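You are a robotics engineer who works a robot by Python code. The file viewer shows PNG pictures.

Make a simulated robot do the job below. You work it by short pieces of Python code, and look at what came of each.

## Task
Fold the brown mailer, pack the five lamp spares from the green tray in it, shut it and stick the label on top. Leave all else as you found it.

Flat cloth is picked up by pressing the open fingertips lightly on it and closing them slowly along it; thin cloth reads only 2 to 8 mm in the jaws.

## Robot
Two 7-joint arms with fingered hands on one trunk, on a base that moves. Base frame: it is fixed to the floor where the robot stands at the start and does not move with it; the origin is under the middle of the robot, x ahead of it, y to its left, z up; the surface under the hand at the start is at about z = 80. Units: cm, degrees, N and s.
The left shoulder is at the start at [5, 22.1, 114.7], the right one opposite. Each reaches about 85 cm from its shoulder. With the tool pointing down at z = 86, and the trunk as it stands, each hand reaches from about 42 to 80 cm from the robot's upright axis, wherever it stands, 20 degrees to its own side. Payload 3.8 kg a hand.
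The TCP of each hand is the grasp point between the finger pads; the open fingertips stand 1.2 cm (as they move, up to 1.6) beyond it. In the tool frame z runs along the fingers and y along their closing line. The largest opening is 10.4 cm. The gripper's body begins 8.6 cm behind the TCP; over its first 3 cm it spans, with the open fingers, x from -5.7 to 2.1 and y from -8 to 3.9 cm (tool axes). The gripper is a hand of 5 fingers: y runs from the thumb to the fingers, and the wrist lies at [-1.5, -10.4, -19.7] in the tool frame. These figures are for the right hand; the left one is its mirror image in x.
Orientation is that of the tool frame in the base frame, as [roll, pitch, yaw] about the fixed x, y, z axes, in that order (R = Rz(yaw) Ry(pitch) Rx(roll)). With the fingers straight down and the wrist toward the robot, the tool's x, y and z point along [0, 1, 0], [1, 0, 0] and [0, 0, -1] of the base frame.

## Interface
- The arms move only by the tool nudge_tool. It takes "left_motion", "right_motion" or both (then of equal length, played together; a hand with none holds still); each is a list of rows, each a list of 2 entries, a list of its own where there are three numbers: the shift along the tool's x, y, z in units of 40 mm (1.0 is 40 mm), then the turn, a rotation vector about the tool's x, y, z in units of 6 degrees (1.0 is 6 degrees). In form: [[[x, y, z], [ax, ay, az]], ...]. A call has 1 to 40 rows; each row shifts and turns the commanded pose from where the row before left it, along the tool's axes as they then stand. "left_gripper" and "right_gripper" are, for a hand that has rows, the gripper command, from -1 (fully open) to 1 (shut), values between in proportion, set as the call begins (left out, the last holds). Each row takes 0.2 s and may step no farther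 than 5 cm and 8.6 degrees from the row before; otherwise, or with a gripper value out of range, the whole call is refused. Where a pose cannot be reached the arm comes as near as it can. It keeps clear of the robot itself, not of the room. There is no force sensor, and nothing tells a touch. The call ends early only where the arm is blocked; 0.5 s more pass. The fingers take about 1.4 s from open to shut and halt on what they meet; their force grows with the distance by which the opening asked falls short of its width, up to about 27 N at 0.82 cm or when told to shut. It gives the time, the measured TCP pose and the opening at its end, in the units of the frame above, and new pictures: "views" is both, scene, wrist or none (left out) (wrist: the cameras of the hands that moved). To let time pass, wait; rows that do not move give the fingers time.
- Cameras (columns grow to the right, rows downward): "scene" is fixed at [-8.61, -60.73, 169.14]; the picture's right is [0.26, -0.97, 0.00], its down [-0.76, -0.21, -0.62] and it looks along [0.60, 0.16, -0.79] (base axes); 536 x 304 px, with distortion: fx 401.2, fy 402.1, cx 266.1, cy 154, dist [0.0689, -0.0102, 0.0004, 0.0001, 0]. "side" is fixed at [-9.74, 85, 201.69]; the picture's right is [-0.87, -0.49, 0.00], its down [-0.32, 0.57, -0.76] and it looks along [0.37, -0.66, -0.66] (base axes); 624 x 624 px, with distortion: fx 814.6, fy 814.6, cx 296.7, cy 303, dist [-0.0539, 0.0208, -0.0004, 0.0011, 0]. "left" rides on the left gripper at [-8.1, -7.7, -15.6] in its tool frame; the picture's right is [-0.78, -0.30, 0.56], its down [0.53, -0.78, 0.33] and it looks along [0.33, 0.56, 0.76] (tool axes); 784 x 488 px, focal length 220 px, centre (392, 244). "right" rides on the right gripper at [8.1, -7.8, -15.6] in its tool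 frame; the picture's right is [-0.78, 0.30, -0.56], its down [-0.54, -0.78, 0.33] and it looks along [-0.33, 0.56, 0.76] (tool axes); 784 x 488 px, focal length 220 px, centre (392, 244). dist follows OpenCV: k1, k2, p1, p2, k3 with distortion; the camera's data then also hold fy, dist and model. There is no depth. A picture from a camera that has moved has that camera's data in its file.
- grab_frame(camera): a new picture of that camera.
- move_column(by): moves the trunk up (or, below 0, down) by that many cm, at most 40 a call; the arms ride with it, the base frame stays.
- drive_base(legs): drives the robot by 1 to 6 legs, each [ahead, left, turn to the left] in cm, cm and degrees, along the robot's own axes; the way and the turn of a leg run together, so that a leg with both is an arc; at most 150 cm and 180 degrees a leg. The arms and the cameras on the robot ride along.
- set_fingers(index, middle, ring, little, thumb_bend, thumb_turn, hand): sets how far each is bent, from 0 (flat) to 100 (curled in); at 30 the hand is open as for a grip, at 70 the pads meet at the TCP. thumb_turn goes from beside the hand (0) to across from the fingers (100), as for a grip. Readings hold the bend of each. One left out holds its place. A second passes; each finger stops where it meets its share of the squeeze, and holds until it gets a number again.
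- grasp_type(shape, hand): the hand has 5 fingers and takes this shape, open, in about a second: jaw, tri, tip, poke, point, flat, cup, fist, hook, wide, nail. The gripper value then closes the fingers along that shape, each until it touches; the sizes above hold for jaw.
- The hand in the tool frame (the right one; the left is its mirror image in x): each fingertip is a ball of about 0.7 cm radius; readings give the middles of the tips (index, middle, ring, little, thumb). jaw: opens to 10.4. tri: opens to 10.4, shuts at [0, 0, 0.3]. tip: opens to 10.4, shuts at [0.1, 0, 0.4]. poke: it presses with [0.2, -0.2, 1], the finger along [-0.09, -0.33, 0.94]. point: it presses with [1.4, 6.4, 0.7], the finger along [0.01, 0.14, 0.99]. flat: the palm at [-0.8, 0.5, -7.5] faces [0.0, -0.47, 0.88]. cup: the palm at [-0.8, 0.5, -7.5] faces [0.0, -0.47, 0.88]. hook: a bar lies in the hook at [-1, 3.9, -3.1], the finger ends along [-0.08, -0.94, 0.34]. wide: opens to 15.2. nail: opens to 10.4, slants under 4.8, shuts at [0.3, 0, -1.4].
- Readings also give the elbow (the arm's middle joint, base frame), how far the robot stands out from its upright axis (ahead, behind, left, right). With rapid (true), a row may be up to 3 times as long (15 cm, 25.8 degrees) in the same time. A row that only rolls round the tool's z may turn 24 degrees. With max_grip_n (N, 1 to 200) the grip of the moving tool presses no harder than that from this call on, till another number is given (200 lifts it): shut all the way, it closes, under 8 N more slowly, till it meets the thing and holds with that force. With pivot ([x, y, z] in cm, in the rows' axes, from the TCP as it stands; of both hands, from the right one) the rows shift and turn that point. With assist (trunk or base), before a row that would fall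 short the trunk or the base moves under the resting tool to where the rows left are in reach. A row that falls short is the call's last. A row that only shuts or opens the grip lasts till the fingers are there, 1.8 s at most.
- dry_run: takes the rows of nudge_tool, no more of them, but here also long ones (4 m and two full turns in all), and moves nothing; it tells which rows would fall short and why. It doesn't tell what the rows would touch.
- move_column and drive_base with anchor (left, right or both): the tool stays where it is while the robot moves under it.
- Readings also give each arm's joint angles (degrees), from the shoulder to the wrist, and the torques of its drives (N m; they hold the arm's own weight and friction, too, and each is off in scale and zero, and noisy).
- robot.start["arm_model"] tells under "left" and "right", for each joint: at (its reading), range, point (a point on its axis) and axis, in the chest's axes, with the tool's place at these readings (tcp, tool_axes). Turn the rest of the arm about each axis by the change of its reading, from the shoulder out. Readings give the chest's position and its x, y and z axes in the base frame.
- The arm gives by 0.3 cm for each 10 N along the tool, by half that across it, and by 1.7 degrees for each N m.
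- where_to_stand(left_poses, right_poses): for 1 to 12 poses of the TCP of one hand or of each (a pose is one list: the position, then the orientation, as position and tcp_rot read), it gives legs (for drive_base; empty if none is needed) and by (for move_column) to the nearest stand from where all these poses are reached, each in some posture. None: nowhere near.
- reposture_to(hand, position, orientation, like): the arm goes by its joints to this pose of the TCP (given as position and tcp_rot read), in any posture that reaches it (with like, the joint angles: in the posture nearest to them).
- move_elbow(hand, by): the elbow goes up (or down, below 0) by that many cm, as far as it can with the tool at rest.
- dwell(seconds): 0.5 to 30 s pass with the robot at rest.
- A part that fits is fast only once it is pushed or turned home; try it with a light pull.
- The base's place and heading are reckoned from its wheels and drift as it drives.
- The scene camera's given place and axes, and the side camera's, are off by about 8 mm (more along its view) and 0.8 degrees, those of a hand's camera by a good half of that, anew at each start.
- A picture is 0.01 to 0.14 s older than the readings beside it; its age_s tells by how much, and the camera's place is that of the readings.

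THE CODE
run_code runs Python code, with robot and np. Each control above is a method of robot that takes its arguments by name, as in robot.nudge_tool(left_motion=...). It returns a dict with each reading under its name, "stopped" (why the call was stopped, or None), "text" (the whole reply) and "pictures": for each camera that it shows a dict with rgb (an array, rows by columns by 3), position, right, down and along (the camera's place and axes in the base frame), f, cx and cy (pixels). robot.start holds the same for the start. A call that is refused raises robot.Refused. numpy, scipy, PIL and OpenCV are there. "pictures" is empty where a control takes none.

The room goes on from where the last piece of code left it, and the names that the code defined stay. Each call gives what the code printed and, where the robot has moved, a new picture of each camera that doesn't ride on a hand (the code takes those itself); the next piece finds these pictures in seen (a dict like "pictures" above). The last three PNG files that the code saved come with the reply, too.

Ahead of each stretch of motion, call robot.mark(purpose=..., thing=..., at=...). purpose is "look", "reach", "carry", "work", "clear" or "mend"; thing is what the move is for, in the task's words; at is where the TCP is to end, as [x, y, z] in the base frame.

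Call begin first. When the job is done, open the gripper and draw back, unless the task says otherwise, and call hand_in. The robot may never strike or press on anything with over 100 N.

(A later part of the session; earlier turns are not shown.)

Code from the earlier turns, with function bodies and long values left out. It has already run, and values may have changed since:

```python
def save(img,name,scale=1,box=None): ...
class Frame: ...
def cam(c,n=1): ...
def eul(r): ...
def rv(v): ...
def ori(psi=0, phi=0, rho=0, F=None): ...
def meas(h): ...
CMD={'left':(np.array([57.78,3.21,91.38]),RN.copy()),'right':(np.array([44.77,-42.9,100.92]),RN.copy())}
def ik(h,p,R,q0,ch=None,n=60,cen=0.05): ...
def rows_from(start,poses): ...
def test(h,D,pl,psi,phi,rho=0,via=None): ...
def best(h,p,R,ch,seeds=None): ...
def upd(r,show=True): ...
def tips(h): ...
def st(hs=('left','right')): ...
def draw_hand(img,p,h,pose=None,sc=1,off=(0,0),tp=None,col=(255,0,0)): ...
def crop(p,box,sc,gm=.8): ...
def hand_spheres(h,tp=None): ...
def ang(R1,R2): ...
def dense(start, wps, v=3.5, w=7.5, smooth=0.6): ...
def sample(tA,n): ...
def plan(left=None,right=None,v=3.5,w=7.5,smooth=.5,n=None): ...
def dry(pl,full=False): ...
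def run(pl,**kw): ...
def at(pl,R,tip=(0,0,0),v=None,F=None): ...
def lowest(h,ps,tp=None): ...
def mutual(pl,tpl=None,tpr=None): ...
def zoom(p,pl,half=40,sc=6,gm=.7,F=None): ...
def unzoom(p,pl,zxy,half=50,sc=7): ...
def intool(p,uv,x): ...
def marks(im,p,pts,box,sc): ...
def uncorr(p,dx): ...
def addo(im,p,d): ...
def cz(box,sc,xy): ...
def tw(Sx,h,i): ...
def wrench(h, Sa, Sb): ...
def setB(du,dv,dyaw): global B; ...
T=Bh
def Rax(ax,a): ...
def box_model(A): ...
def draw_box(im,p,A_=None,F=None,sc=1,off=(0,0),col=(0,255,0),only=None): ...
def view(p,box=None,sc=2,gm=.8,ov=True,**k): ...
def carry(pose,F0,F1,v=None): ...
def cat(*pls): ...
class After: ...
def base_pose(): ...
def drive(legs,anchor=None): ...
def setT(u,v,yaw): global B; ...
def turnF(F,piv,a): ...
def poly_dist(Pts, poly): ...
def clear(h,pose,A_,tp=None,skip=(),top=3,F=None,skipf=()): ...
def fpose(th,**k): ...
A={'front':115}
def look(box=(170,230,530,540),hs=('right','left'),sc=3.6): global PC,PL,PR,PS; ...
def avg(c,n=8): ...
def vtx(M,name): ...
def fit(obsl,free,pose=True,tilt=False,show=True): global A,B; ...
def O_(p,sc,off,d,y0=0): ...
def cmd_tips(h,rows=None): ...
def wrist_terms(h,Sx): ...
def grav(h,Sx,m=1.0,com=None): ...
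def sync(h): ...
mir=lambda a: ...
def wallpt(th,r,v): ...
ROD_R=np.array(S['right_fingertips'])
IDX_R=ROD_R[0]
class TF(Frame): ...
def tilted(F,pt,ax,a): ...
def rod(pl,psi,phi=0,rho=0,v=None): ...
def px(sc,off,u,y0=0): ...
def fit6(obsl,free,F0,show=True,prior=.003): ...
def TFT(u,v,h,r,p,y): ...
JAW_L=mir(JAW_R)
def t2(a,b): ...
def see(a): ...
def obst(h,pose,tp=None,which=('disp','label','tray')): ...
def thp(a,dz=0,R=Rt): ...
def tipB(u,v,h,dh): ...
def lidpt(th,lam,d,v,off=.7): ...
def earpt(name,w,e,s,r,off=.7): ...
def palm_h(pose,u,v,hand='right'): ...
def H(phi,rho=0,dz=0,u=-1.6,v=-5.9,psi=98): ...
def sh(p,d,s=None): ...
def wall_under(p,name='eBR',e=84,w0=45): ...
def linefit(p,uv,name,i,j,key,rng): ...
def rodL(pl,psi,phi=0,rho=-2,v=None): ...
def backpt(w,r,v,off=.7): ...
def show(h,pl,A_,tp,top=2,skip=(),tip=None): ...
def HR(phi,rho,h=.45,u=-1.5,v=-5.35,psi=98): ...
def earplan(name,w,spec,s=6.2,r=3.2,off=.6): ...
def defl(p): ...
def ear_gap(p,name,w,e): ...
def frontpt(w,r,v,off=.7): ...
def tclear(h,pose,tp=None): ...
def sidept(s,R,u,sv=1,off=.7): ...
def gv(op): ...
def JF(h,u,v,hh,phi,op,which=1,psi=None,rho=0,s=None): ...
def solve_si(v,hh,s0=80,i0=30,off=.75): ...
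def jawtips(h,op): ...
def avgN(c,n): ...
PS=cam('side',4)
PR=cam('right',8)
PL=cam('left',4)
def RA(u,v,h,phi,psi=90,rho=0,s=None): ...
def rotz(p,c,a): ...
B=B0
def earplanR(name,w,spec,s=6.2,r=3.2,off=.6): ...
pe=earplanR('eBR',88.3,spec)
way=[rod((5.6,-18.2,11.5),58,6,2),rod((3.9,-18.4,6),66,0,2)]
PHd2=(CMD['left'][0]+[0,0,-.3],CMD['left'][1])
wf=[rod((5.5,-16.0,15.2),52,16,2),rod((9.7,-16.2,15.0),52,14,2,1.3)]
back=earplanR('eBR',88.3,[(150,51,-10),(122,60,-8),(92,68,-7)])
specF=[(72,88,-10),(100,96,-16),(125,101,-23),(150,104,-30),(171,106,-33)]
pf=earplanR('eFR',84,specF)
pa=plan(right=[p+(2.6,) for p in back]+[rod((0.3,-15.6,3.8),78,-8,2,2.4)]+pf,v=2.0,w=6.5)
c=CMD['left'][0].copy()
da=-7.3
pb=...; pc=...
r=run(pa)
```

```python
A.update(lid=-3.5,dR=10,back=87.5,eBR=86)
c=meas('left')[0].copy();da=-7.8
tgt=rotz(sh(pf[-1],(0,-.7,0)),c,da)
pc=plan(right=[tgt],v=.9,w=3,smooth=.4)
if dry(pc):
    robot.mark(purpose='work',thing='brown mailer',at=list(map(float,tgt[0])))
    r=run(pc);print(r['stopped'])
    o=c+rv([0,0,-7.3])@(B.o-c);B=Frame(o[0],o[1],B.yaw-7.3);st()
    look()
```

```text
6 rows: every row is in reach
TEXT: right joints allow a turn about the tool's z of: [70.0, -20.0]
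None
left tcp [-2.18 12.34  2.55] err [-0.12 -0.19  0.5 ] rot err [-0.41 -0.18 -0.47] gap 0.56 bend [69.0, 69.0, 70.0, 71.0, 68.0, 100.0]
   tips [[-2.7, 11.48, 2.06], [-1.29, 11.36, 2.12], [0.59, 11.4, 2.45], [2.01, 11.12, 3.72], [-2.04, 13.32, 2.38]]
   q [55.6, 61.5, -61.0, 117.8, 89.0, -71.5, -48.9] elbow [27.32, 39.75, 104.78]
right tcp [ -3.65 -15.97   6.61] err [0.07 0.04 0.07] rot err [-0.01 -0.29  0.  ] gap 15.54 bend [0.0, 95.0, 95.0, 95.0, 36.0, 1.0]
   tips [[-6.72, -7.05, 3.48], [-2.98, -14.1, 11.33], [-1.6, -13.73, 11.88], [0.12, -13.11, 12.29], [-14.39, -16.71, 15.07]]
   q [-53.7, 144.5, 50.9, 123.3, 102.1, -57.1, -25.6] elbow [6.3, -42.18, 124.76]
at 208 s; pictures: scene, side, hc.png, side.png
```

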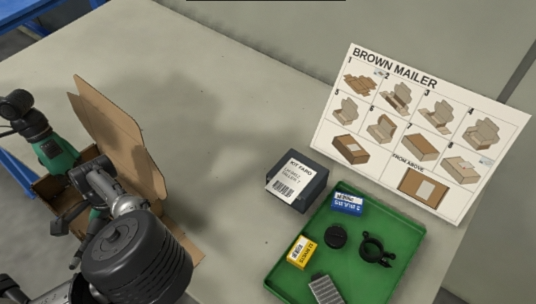

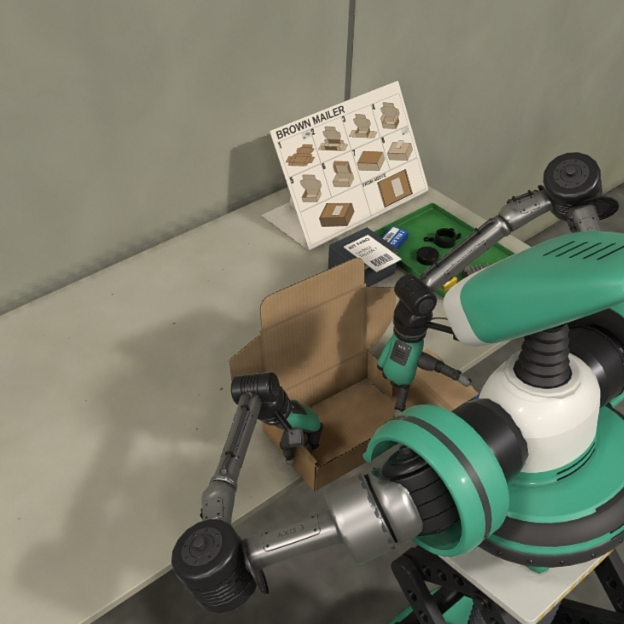

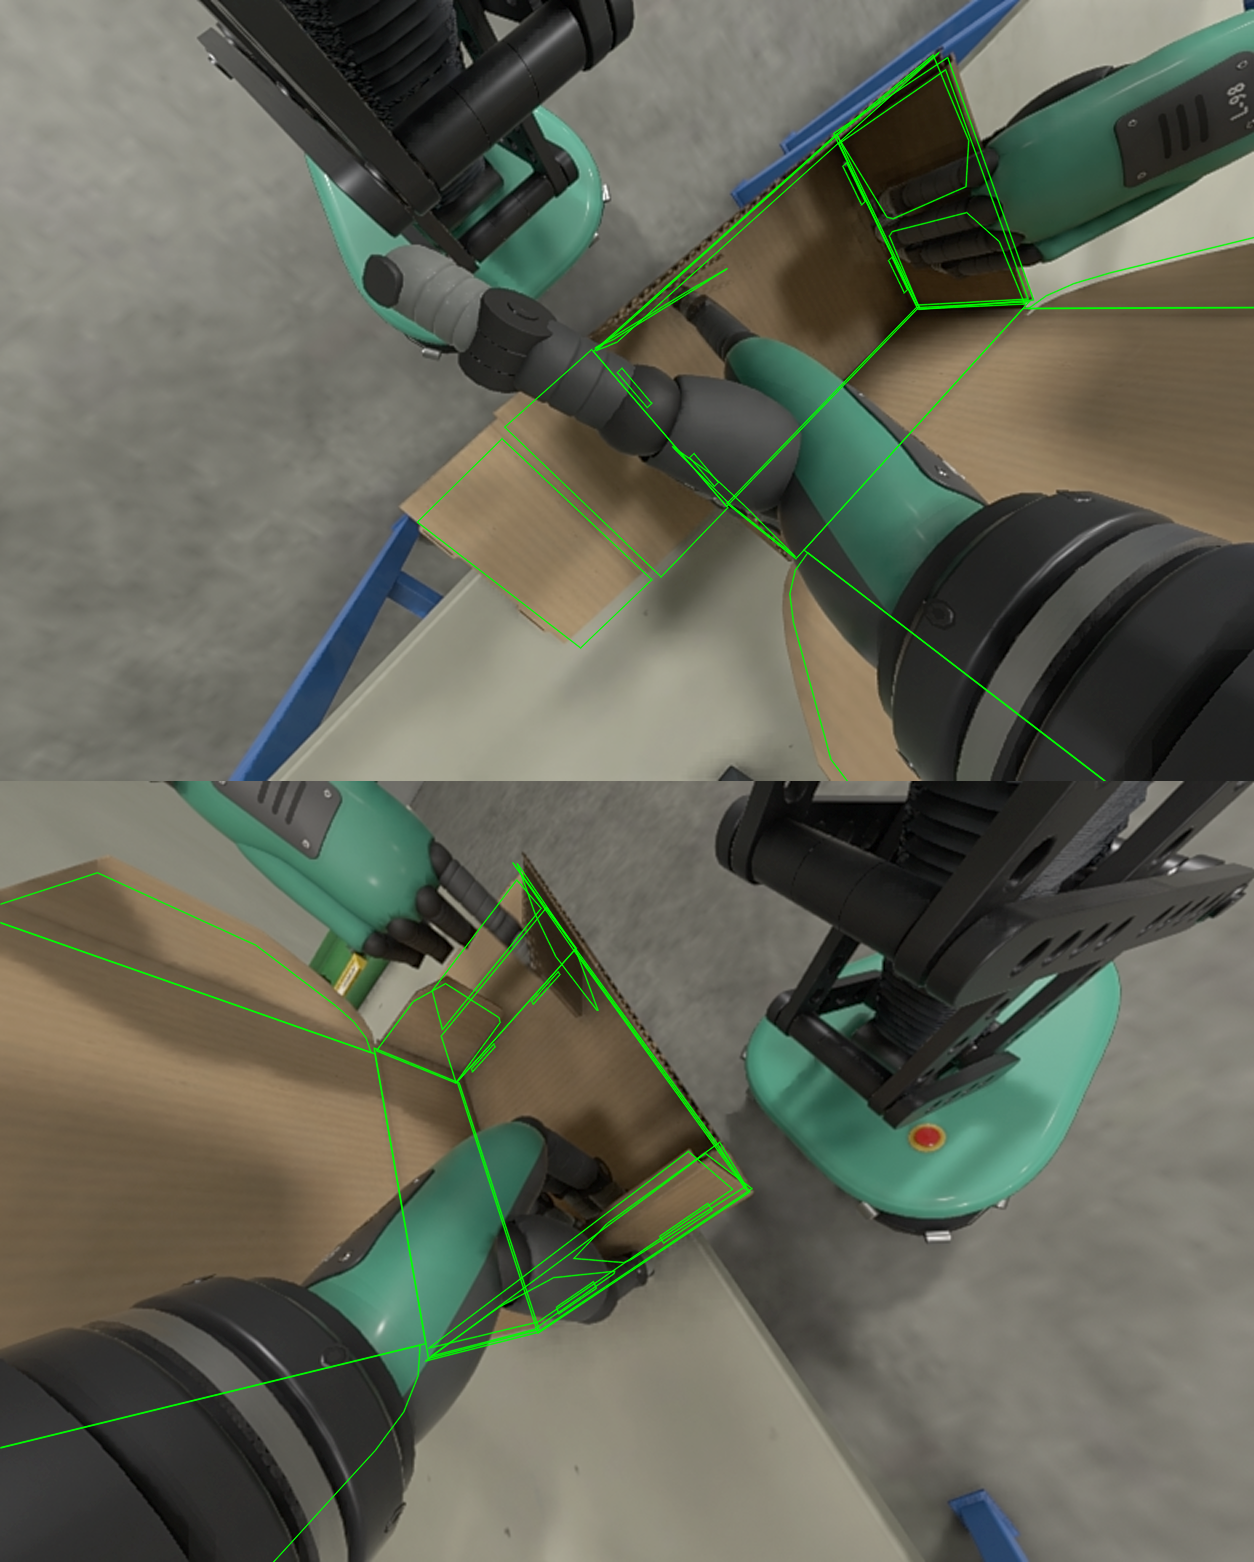

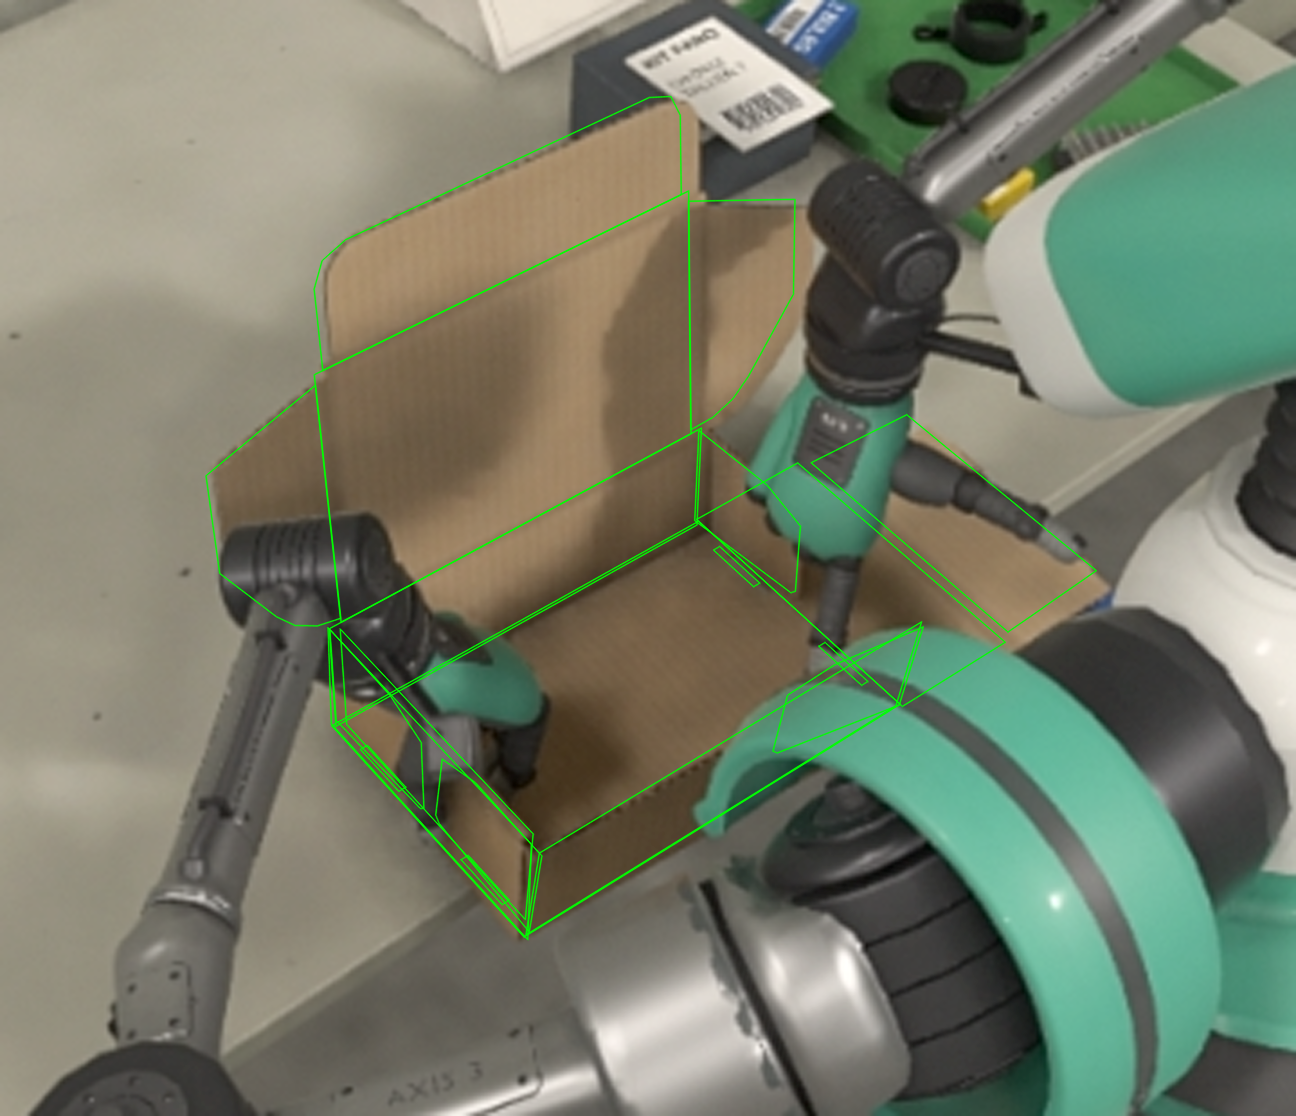

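```python
obs=O_(PS,3.6,(170,230),[(('sL',0),(525,940)),(('iR',3),(1109,587)),(('lid',3),(703,197)),(('back',3),(709,432)),(('dR',5),(812,207))])
obs+=O_(PR,1.6,(0,0),[(('iR',3),(401,508)),(('iR',2),(563,643)),(('sR',3),(496,413)),(('front',2),(938,47))])
obs+=O_(PL,1.6,(0,0),[(('front',3),(524,853)),(('dR',4),(107,857)),(('eBR',3),(447,977)),(('sL',0),(750,1192))],y0=781)
fit(obs,['eBR','dR','lid','front']);st()
A.update(eFR=85)
print('table edge u at v=-12.75,-24,-35',[round(float((-19.3-T.l(B.w([0,v,0]))[0])/np.cos(np.radians(B.yaw-T.yaw))),2) for v in(-12.75,-24,-35)])
back=earplanR('eFR',83.5,[(148,102,-29),(120,97,-20),(90,88,-10)])
way=[rod((-6.5,-17.5,4.2),78,2,2),rod((-11.6,-21.5,2.2),70,14,2),rod((-11.0,-24.6,-2.3),66,20,2),rod((-5.4,-24.6,-2.5),66,20,2)]
lift=[(0,-5.0,66,20),(15,-4.6,68,21),(30,-3.4,74,23),(45,-2.4,82,24),(60,-2.0,88,24),(72,-2.0,90,23)]
lp=[rod(sidept(s,11.9,u,-1),psi,phi,2) for s,u,psi,phi in lift]
pa=plan(right=[p+(2.6,) for p in back]+[p+(2.8,) for p in way],v=2.6,w=7)
for p in pa['right'][3:]: print(B.l(p[0]+p[1]@IDX_R).round(1),clear('right',p,A,ROD_R,top=2),tclear('right',p,ROD_R))
for (s,u,psi,phi),p in zip(lift,lp): print(s,clear('right',p,dict(A,sR=s),ROD_R,top=3),tclear('right',p,ROD_R),obst('right',p,ROD_R)[0])
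with After(pa): pb=plan(right=lp,v=1.8,w=6)
dry(cat(pa,pb))
```

```text
box in T [-15.82   2.69   0.  ] yaw -5.12 {'front': 81.5, 'back': 87.5, 'lid': -9.1, 'dR': 43.7, 'dL': -1.0, 'eFL': 90.0, 'eFR': 170.0, 'eBR': 88.0, 'eBL': 90.0, 'sL': 90.0, 'iL': 180.0, 'sR': 0.0} resid [  0.6   0.8   6.5   2.    5.9   0.7   0.8   1.1   0.8   1.9 101.5   2.5   0.3]
left tcp [-2.33 12.43  2.55] err [-0.11 -0.19  0.5 ] rot err [-0.4  -0.19 -0.47] gap 0.56 bend [69.0, 69.0, 70.0, 71.0, 68.0, 100.0]
   tips [[-2.82, 11.56, 2.06], [-1.4, 11.49, 2.12], [0.47, 11.59, 2.45], [1.9, 11.37, 3.72], [-2.23, 13.42, 2.38]]
   q [55.6, 61.5, -61.0, 117.8, 89.0, -71.5, -48.9] elbow [27.32, 39.75, 104.78]
right tcp [ -2.78 -15.91   6.61] err [0.07 0.04 0.07] rot err [-0.   -0.29  0.  ] gap 15.54 bend [0.0, 95.0, 95.0, 95.0, 36.0, 1.0]
   tips [[-6.17, -7.11, 3.48], [-2.18, -14.01, 11.33], [-0.82, -13.6, 11.88], [0.88, -12.92, 12.29], [-13.49, -17.04, 15.07]]
   q [-53.7, 144.5, 50.9, 123.3, 102.1, -57.1, -25.6] elbow [6.3, -42.18, 124.76]
table edge u at v=-12.75,-24,-35 [-2.35, -1.34, -0.35]
[ -3.  -10.8   3.9] [(-0.9, 'eFR', 'index'), (2.3, 'dR', 'palm')] (3.2, 'index')
[ -2.8 -12.5   4. ] [(-0.6, 'eFR', 'index'), (2.7, 'eBR', 'index')] (3.3, 'index')
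[ -3.5 -14.1   4. ] [(0.5, 'eFR', 'index'), (3.1, 'sR', 'index')] (3.5, 'index')
[ -5.  -15.8   4.1] [(2.3, 'eFR', 'index'), (3.2, 'sR', 'index')] (4.3, 'ring')
[ -6.6 -17.5   4. ] [(2.8, 'iR', 'middle'), (3.1, 'sR', 'index')] (4.6, 'ring')
[ -8.3 -18.9   3.5] [(1.7, 'iR', 'middle'), (2.1, 'iR', 'ring')] (5.0, 'little')
[-10.1 -20.3   2.8] [(1.3, 'iR', 'ring'), (1.9, 'iR', 'middle')] (6.3, 'little')
[-11.3 -21.8   1.7] [(2.6, 'iR', 'ring'), (2.6, 'sR', 'index')] (7.6, 'little')
[-11.3 -23.2  -0.3] [(2.5, 'iR', 'index'), (3.1, 'sR', 'index')] (7.9, 'little')
[-10.5 -24.4  -2. ] [(2.6, 'iR', 'index'), (4.1, 'sR', 'index')] (7.4, 'little')
[ -8.1 -24.6  -2.4] [(1.3, 'iR', 'index'), (3.7, 'iR', 'middle')] (5.1, 'little')
[ -5.9 -24.6  -2.5] [(0.6, 'iR', 'index'), (3.4, 'iR', 'palm')] (2.9, 'little')
[ -5.4 -24.6  -2.5] [(0.6, 'iR', 'index'), (3.3, 'iR', 'palm')] (2.4, 'little')
0 [(-0.8, 'iR', 'index'), (3.2, 'iR', 'middle'), (3.6, 'sR', 'index')] (2.1, 'little') (15.9, 'tray', 'little')
15 [(-0.1, 'iR', 'index'), (3.6, 'sR', 'index'), (3.8, 'iR', 'middle')] (1.5, 'little') (15.3, 'tray', 'little')
30 [(0.1, 'iR', 'index'), (3.6, 'sR', 'index'), (4.7, 'iR', 'middle')] (2.1, 'ring') (14.0, 'tray', 'palm')
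45 [(0.1, 'iR', 'index'), (3.6, 'sR', 'index'), (5.6, 'iR', 'middle')] (4.2, 'middle') (12.8, 'tray', 'palm')
60 [(0.1, 'iR', 'index'), (3.6, 'sR', 'index'), (6.1, 'eFR', 'index')] (6.3, 'middle') (12.6, 'tray', 'flange')
72 [(0.1, 'iR', 'index'), (3.6, 'sR', 'index'), (4.9, 'eFR', 'index')] (7.5, 'middle') (13.6, 'tray', 'flange')
29 rows: every row is in reach
at 208 s; pictures: scene, side
```

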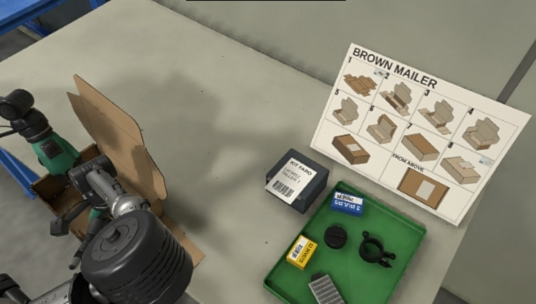

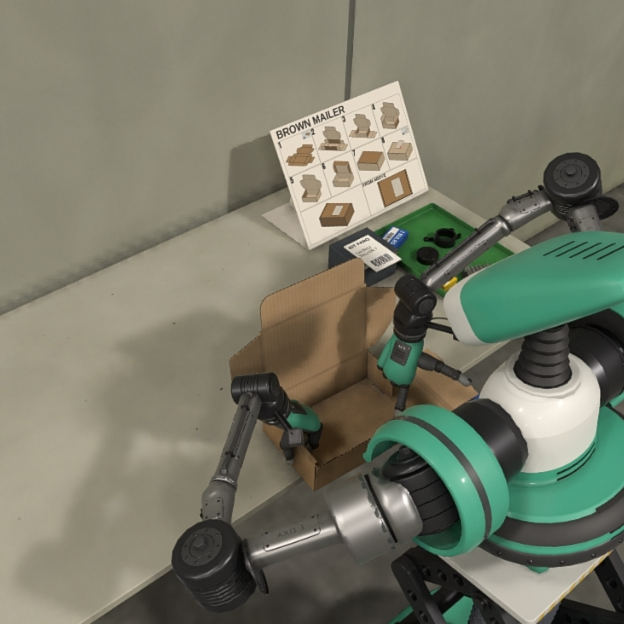

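```python
obs=[(p,(('dR',5) if n==('dR',4) else n),u) for p,n,u in obs]
A.update(dR=10,lid=-3.5)
fit(obs,['eBR','dR','lid','front'])
back=earplanR('eFR',83,[(146,102,-29),(120,97,-20),(90,88,-10)])
way=[rod((-6.5,-17.5,4.4),78,2,2),rod((-11.8,-21.5,2.6),70,14,2),rod((-11.2,-24.6,-2.3),66,20,2),rod((-5.2,-24.6,-2.5),66,20,2)]
lp=[rod(sidept(s,11.9,u,-1),psi,phi,2) for s,u,psi,phi in lift]
pl=plan(right=[p+(2.6,) for p in back]+[p+(2.8,) for p in way]+lp[:3],v=1.7,w=7)
if dry(pl):
    robot.mark(purpose='work',thing='right side wall of the brown mailer',at=list(map(float,pl['right'][-1][0])))
    r=run(pl);print(r['stopped']);st()
    A.update(sR=27,iR=12,eFR=85)
    look()
```

```text
box in T [-15.81   2.73   0.  ] yaw -5.04 {'front': 81.5, 'back': 87.5, 'lid': -2.8, 'dR': 8.0, 'dL': -1.0, 'eFL': 90.0, 'eFR': 85.0, 'eBR': 87.4, 'eBL': 90.0, 'sL': 90.0, 'iL': 180.0, 'sR': 0.0} resid [0.7 0.7 1.  1.7 0.8 1.1 1.4 0.9 0.6 1.6 2.  2.3 0.5]
22 rows: every row is in reach
TEXT: right joints allow a turn about the tool's z of: [90.0, -140.0]
None
left tcp [-2.02 12.54  2.55] err [ 0.19 -0.05  0.5 ] rot err [-0.4  -0.19 -0.17] gap 0.65 bend [70.0, 70.0, 70.0, 71.0, 67.0, 100.0]
   tips [[-2.65, 11.67, 2.1], [-1.01, 11.67, 2.19], [0.61, 11.8, 2.47], [2.21, 11.49, 3.72], [-2.07, 13.58, 2.4]]
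   q [55.3, 61.6, -61.1, 117.3, 89.0, -71.1, -49.2] elbow [26.79, 39.86, 104.75]
right tcp [ -4.45 -31.28  -0.76] err [ 0.09 -0.04 -0.09] rot err [-0.07  0.18 -0.  ] gap 15.11 bend [2.0, 95.0, 95.0, 95.0, 36.0, 1.0]
   tips [[-3.41, -23.53, 5.04], [-4.14, -34.49, 3.23], [-2.89, -35.32, 3.51], [-1.21, -36.07, 3.85], [-16.14, -34.01, 5.82]]
   q [-29.3, 48.1, 21.8, 114.5, 110.5, -66.9, -80.2] elbow [-26.15, -37.3, 98.53]
at 213 s; pictures: scene, side, hc.png, side.png
```

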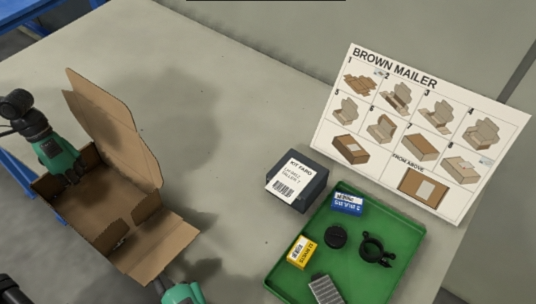

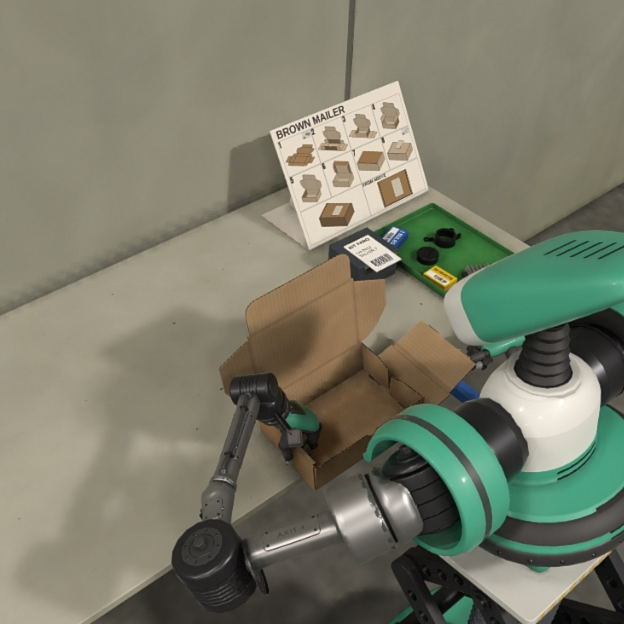

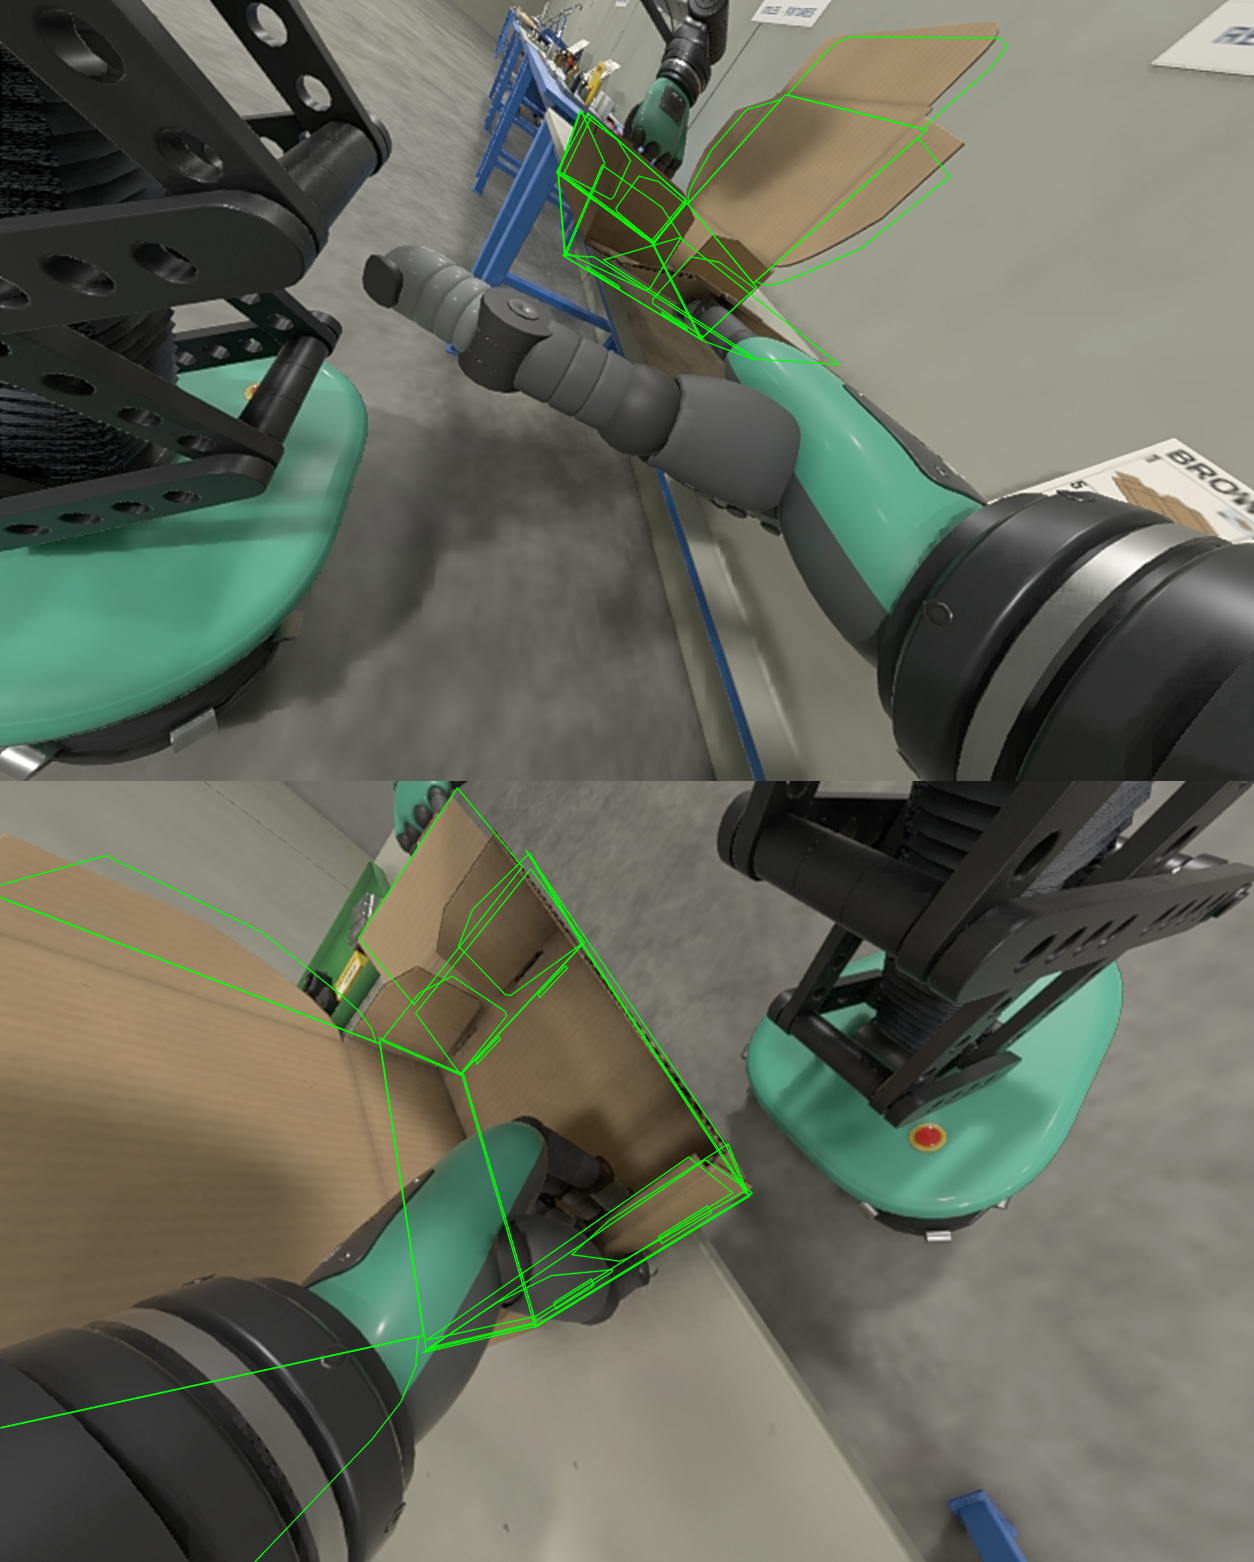

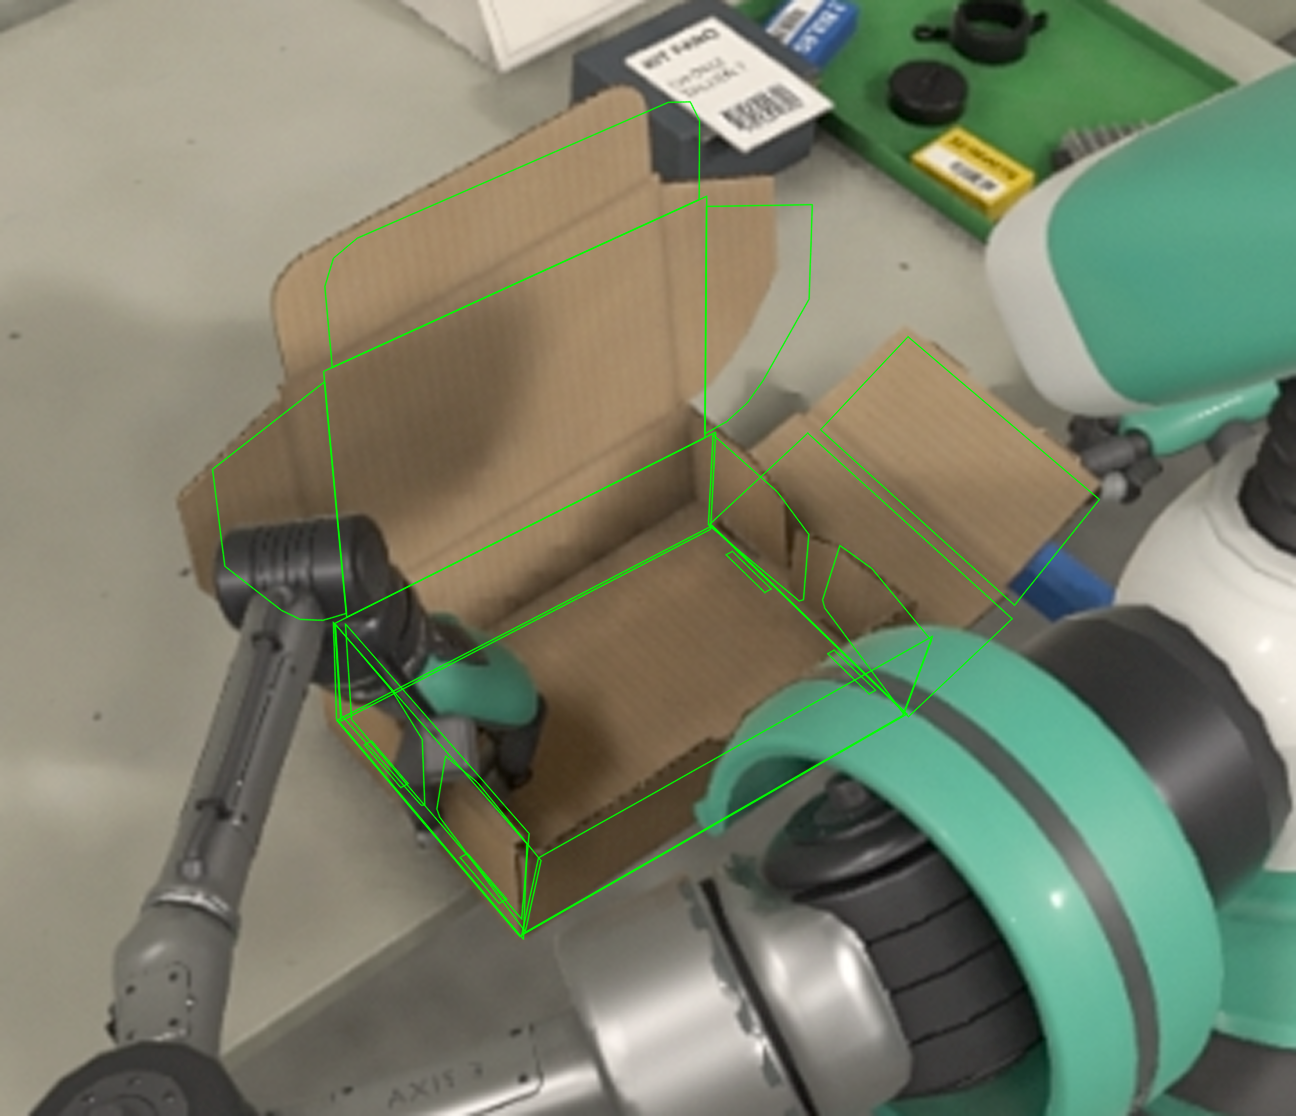

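```python
obs=O_(PS,3.6,(170,230),[(('sL',0),(523,940)),(('iR',2),(905,326)),(('lid',3),(657,173)),(('back',3),(692,402)),(('dR',5),(773,178)),(('lid',2),(277,388)),(('front',3),(915,610)),(('base',1),(698,497)),(('eFR',3),(820,535))])
obs+=O_(PR,1.6,(0,0),[(('lid',3),(932,108)),(('dR',5),(964,144)),(('eBR',3),(712,236))])
obs+=O_(PL,1.6,(0,0),[(('front',3),(497,833)),(('eFR',3),(437,938)),(('eBR',3),(416,966)),(('sL',0),(749,1190)),(('back',3),(343,1035))],y0=781)
F6,A6=fit6(obs,['sR','eFR','eBR','lid'],TF(B.o,B.R))
Fy=Frame(F6.o[0],F6.o[1],B.yaw+1.5)
Lp=lambda h,v=5.7:at((-1.1,v,h),ori(-90,-9,0),JAW_L[1])
print(clear('left',Lp(.85),A,JAW_L,top=5),B.l(JAW_L@Lp(.85)[1].T+Lp(.85)[0]).round(2),B.l(Lp(.45)[0]))
```

```text
o in T [-15.41   2.88   1.01] rpy in T [-4.9 -0.8 -3.4] {'front': 81.5, 'back': 87.5, 'lid': -4.9, 'dR': 8.0, 'dL': -1.0, 'eFL': 90.0, 'eFR': 87.2, 'eBR': 84.1, 'eBL': 90.0, 'sL': 90.0, 'iL': 180.0, 'sR': 11.1, 'iR': 12.0} resid [0.4 0.3 0.4 1.2 2.  0.1 1.3 0.9 4.3 0.1 1.8 1.8 0.7 5.3 2.8 1.4 2.1]
[(-0.1, 'base', 'middle'), (0.0, 'base', 'index'), (0.3, 'base', 'ring'), (0.7, 'sL', 'thumb'), (1.1, 'iL', 'thumb')] [[-2.8   5.68  0.95]
 [-1.1   5.7   0.85]
 [ 0.6   5.54  1.23]
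 [ 2.1   5.54  3.15]
 [-2.2  17.42  2.91]] [-2.2  11.46  1.77]
at 213 s; pictures: none, as the robot has not moved
```

```python
B=Frame(F6.o[0],F6.o[1],T.yaw-3.6)
Lp=lambda h,v=5.7,s=None:at((-.9,v,h),ori(-90,-9,0),JAW_L[1],s)
pl=plan(left=[Lp(2.3,6.5,.7),Lp(2.2,5.9,.2),Lp(.4,5.7,.6)],v=.7,w=4,smooth=.3)
print(len(pl['left']))
if dry(pl):
    robot.mark(purpose='mend',thing='brown mailer',at=list(map(float,pl['left'][-1][0])))
    r=run(pl,left_gripper=-1);print(r['stopped']);st()
    A.update(sR=27,iR=12,eFR=86,eBR=85)
    look()
```

```text
10
10 rows: every row is in reach
TEXT: left joints allow a turn about the tool's z of: [160.0, -120.0]
None
left tcp [-2.01 11.35  2.39] err [-0.01 -0.11  0.67] rot err [-1.2  -0.5  -0.07] gap 9.66 bend [33.0, 30.0, 30.0, 30.0, 35.0, 97.0]
   tips [[-2.61, 6.08, 1.26], [-0.87, 5.55, 1.24], [0.68, 5.42, 1.69], [2.18, 5.43, 3.47], [-2.02, 17.18, 3.05]]
   q [54.0, 61.0, -60.7, 117.4, 88.1, -68.4, -46.6] elbow [26.76, 39.11, 104.74]
right tcp [ -5.66 -31.33  -0.8 ] err [ 0.05 -0.03 -0.13] rot err [-0.19  0.12  0.1 ] gap 15.72 bend [0.0, 95.0, 95.0, 95.0, 36.0, 1.0]
   tips [[-3.79, -23.47, 6.23], [-5.43, -34.54, 3.19], [-4.21, -35.4, 3.48], [-2.54, -36.18, 3.82], [-17.42, -33.77, 5.77]]
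   q [-29.4, 48.2, 21.8, 114.5, 110.4, -66.8, -80.1] elbow [-26.15, -37.3, 98.53]
at 217 s; pictures: scene, side, hc.png, side.png
```

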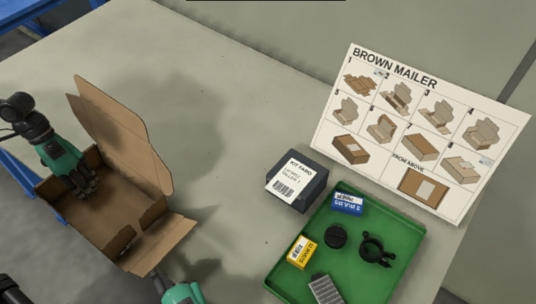

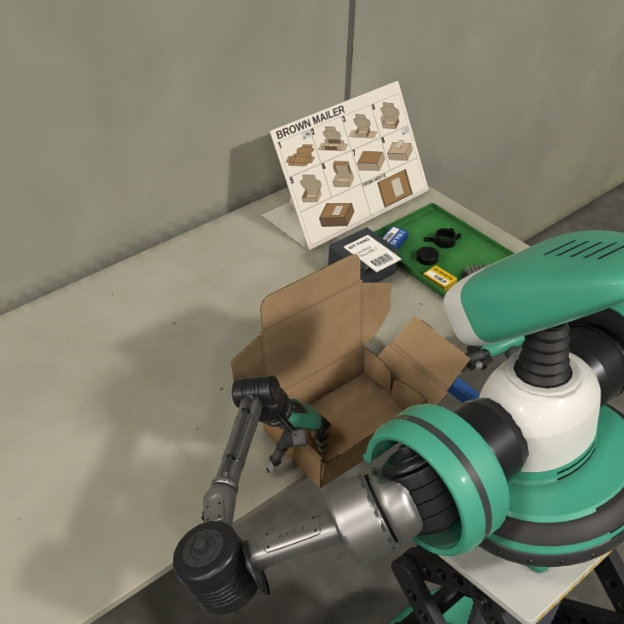

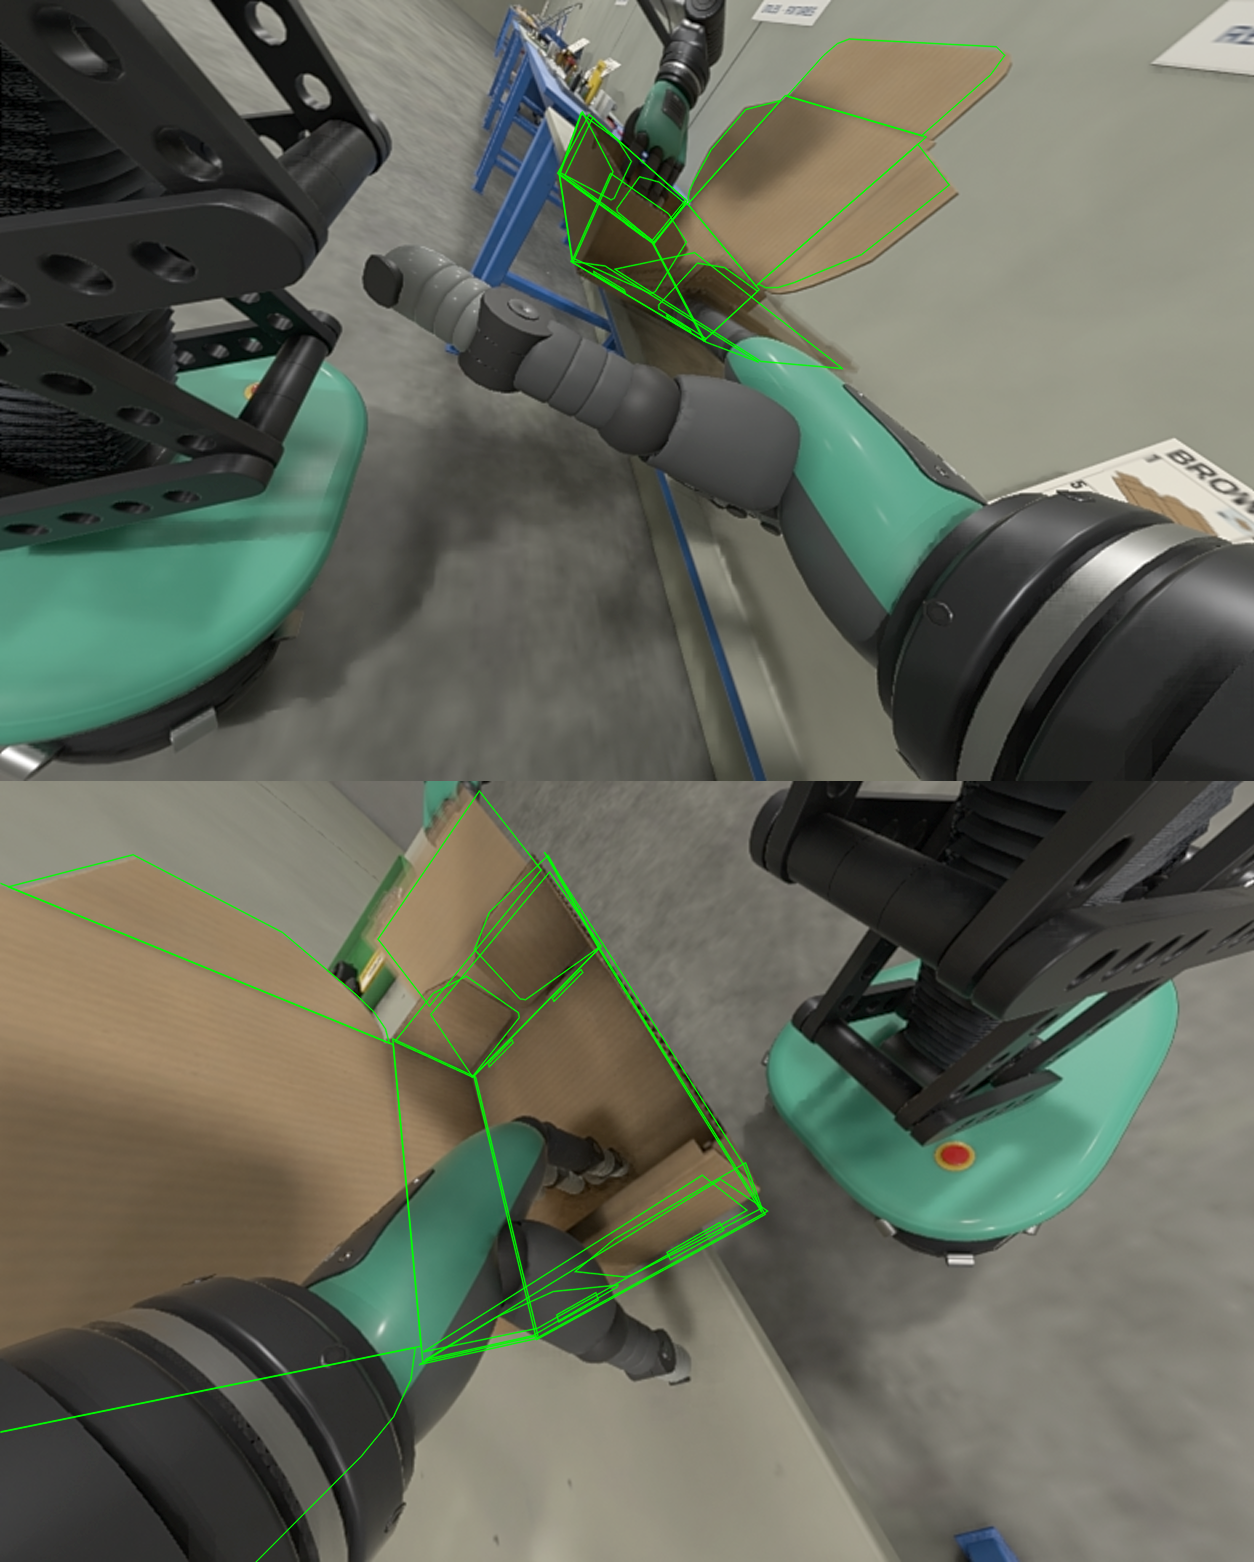

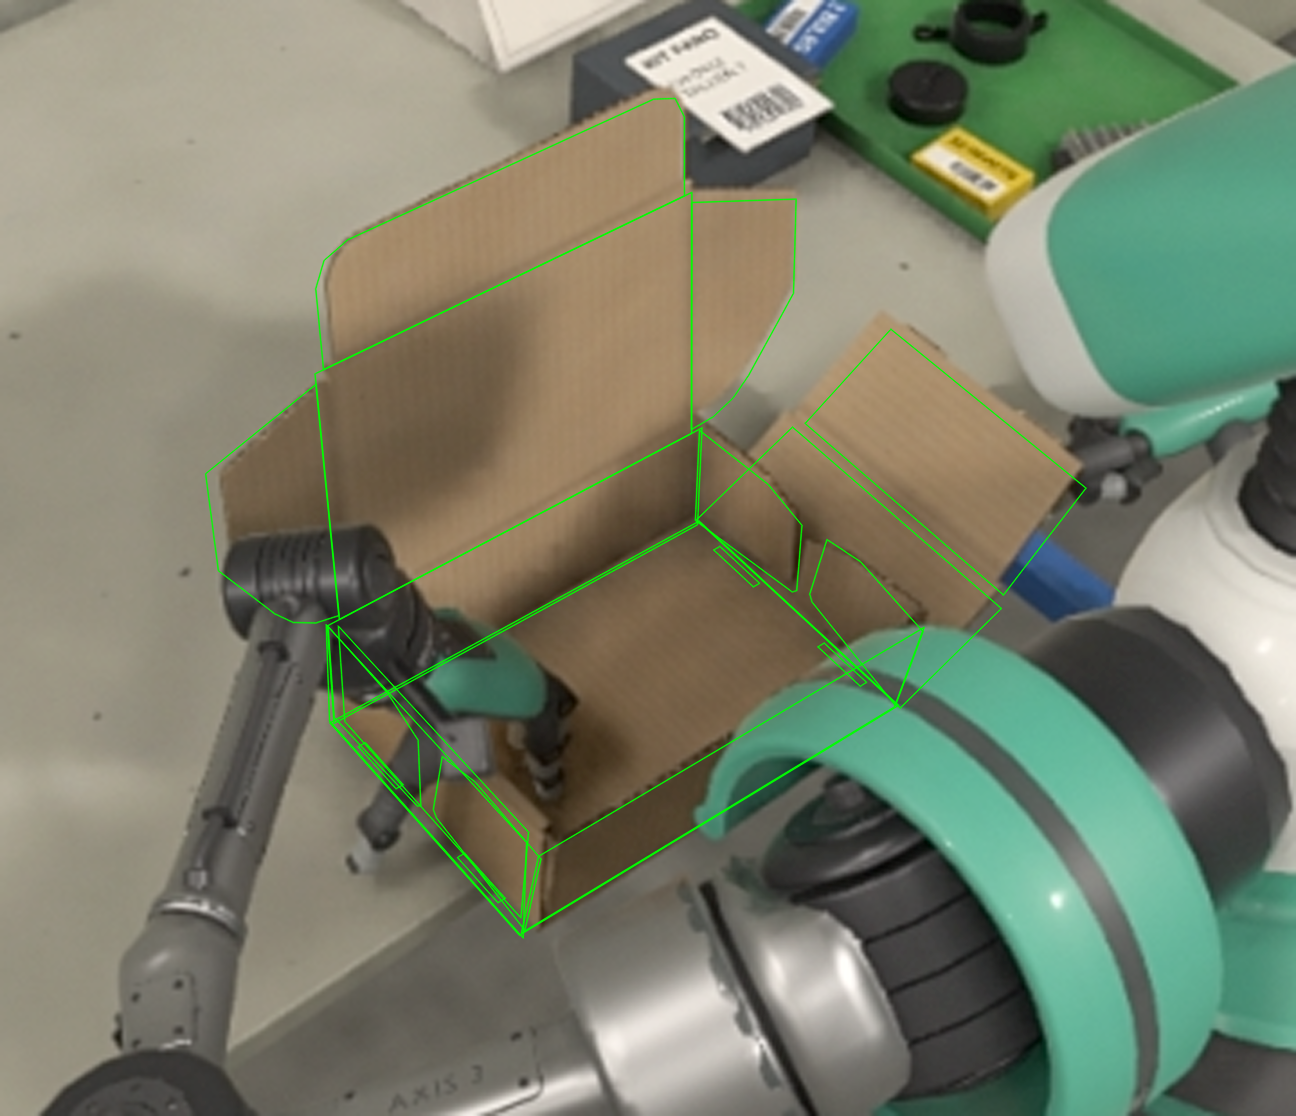

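```python
PS=cam('side',3);PL=cam('left',3);PC=cam('scene',6);PR=cam('right',4)
save(view(PS,(230,260,480,500),sc=5.2,ov=False),'a.png')
save(view(PL,(200,0,500,300),sc=4,ov=False,gm=.6),'b.png')
save(view(PC,(20,60,240,300),sc=5.2,ov=False,gm=.6),'c.png')
```

```text
at 221 s; pictures: a.png, b.png, c.png
```

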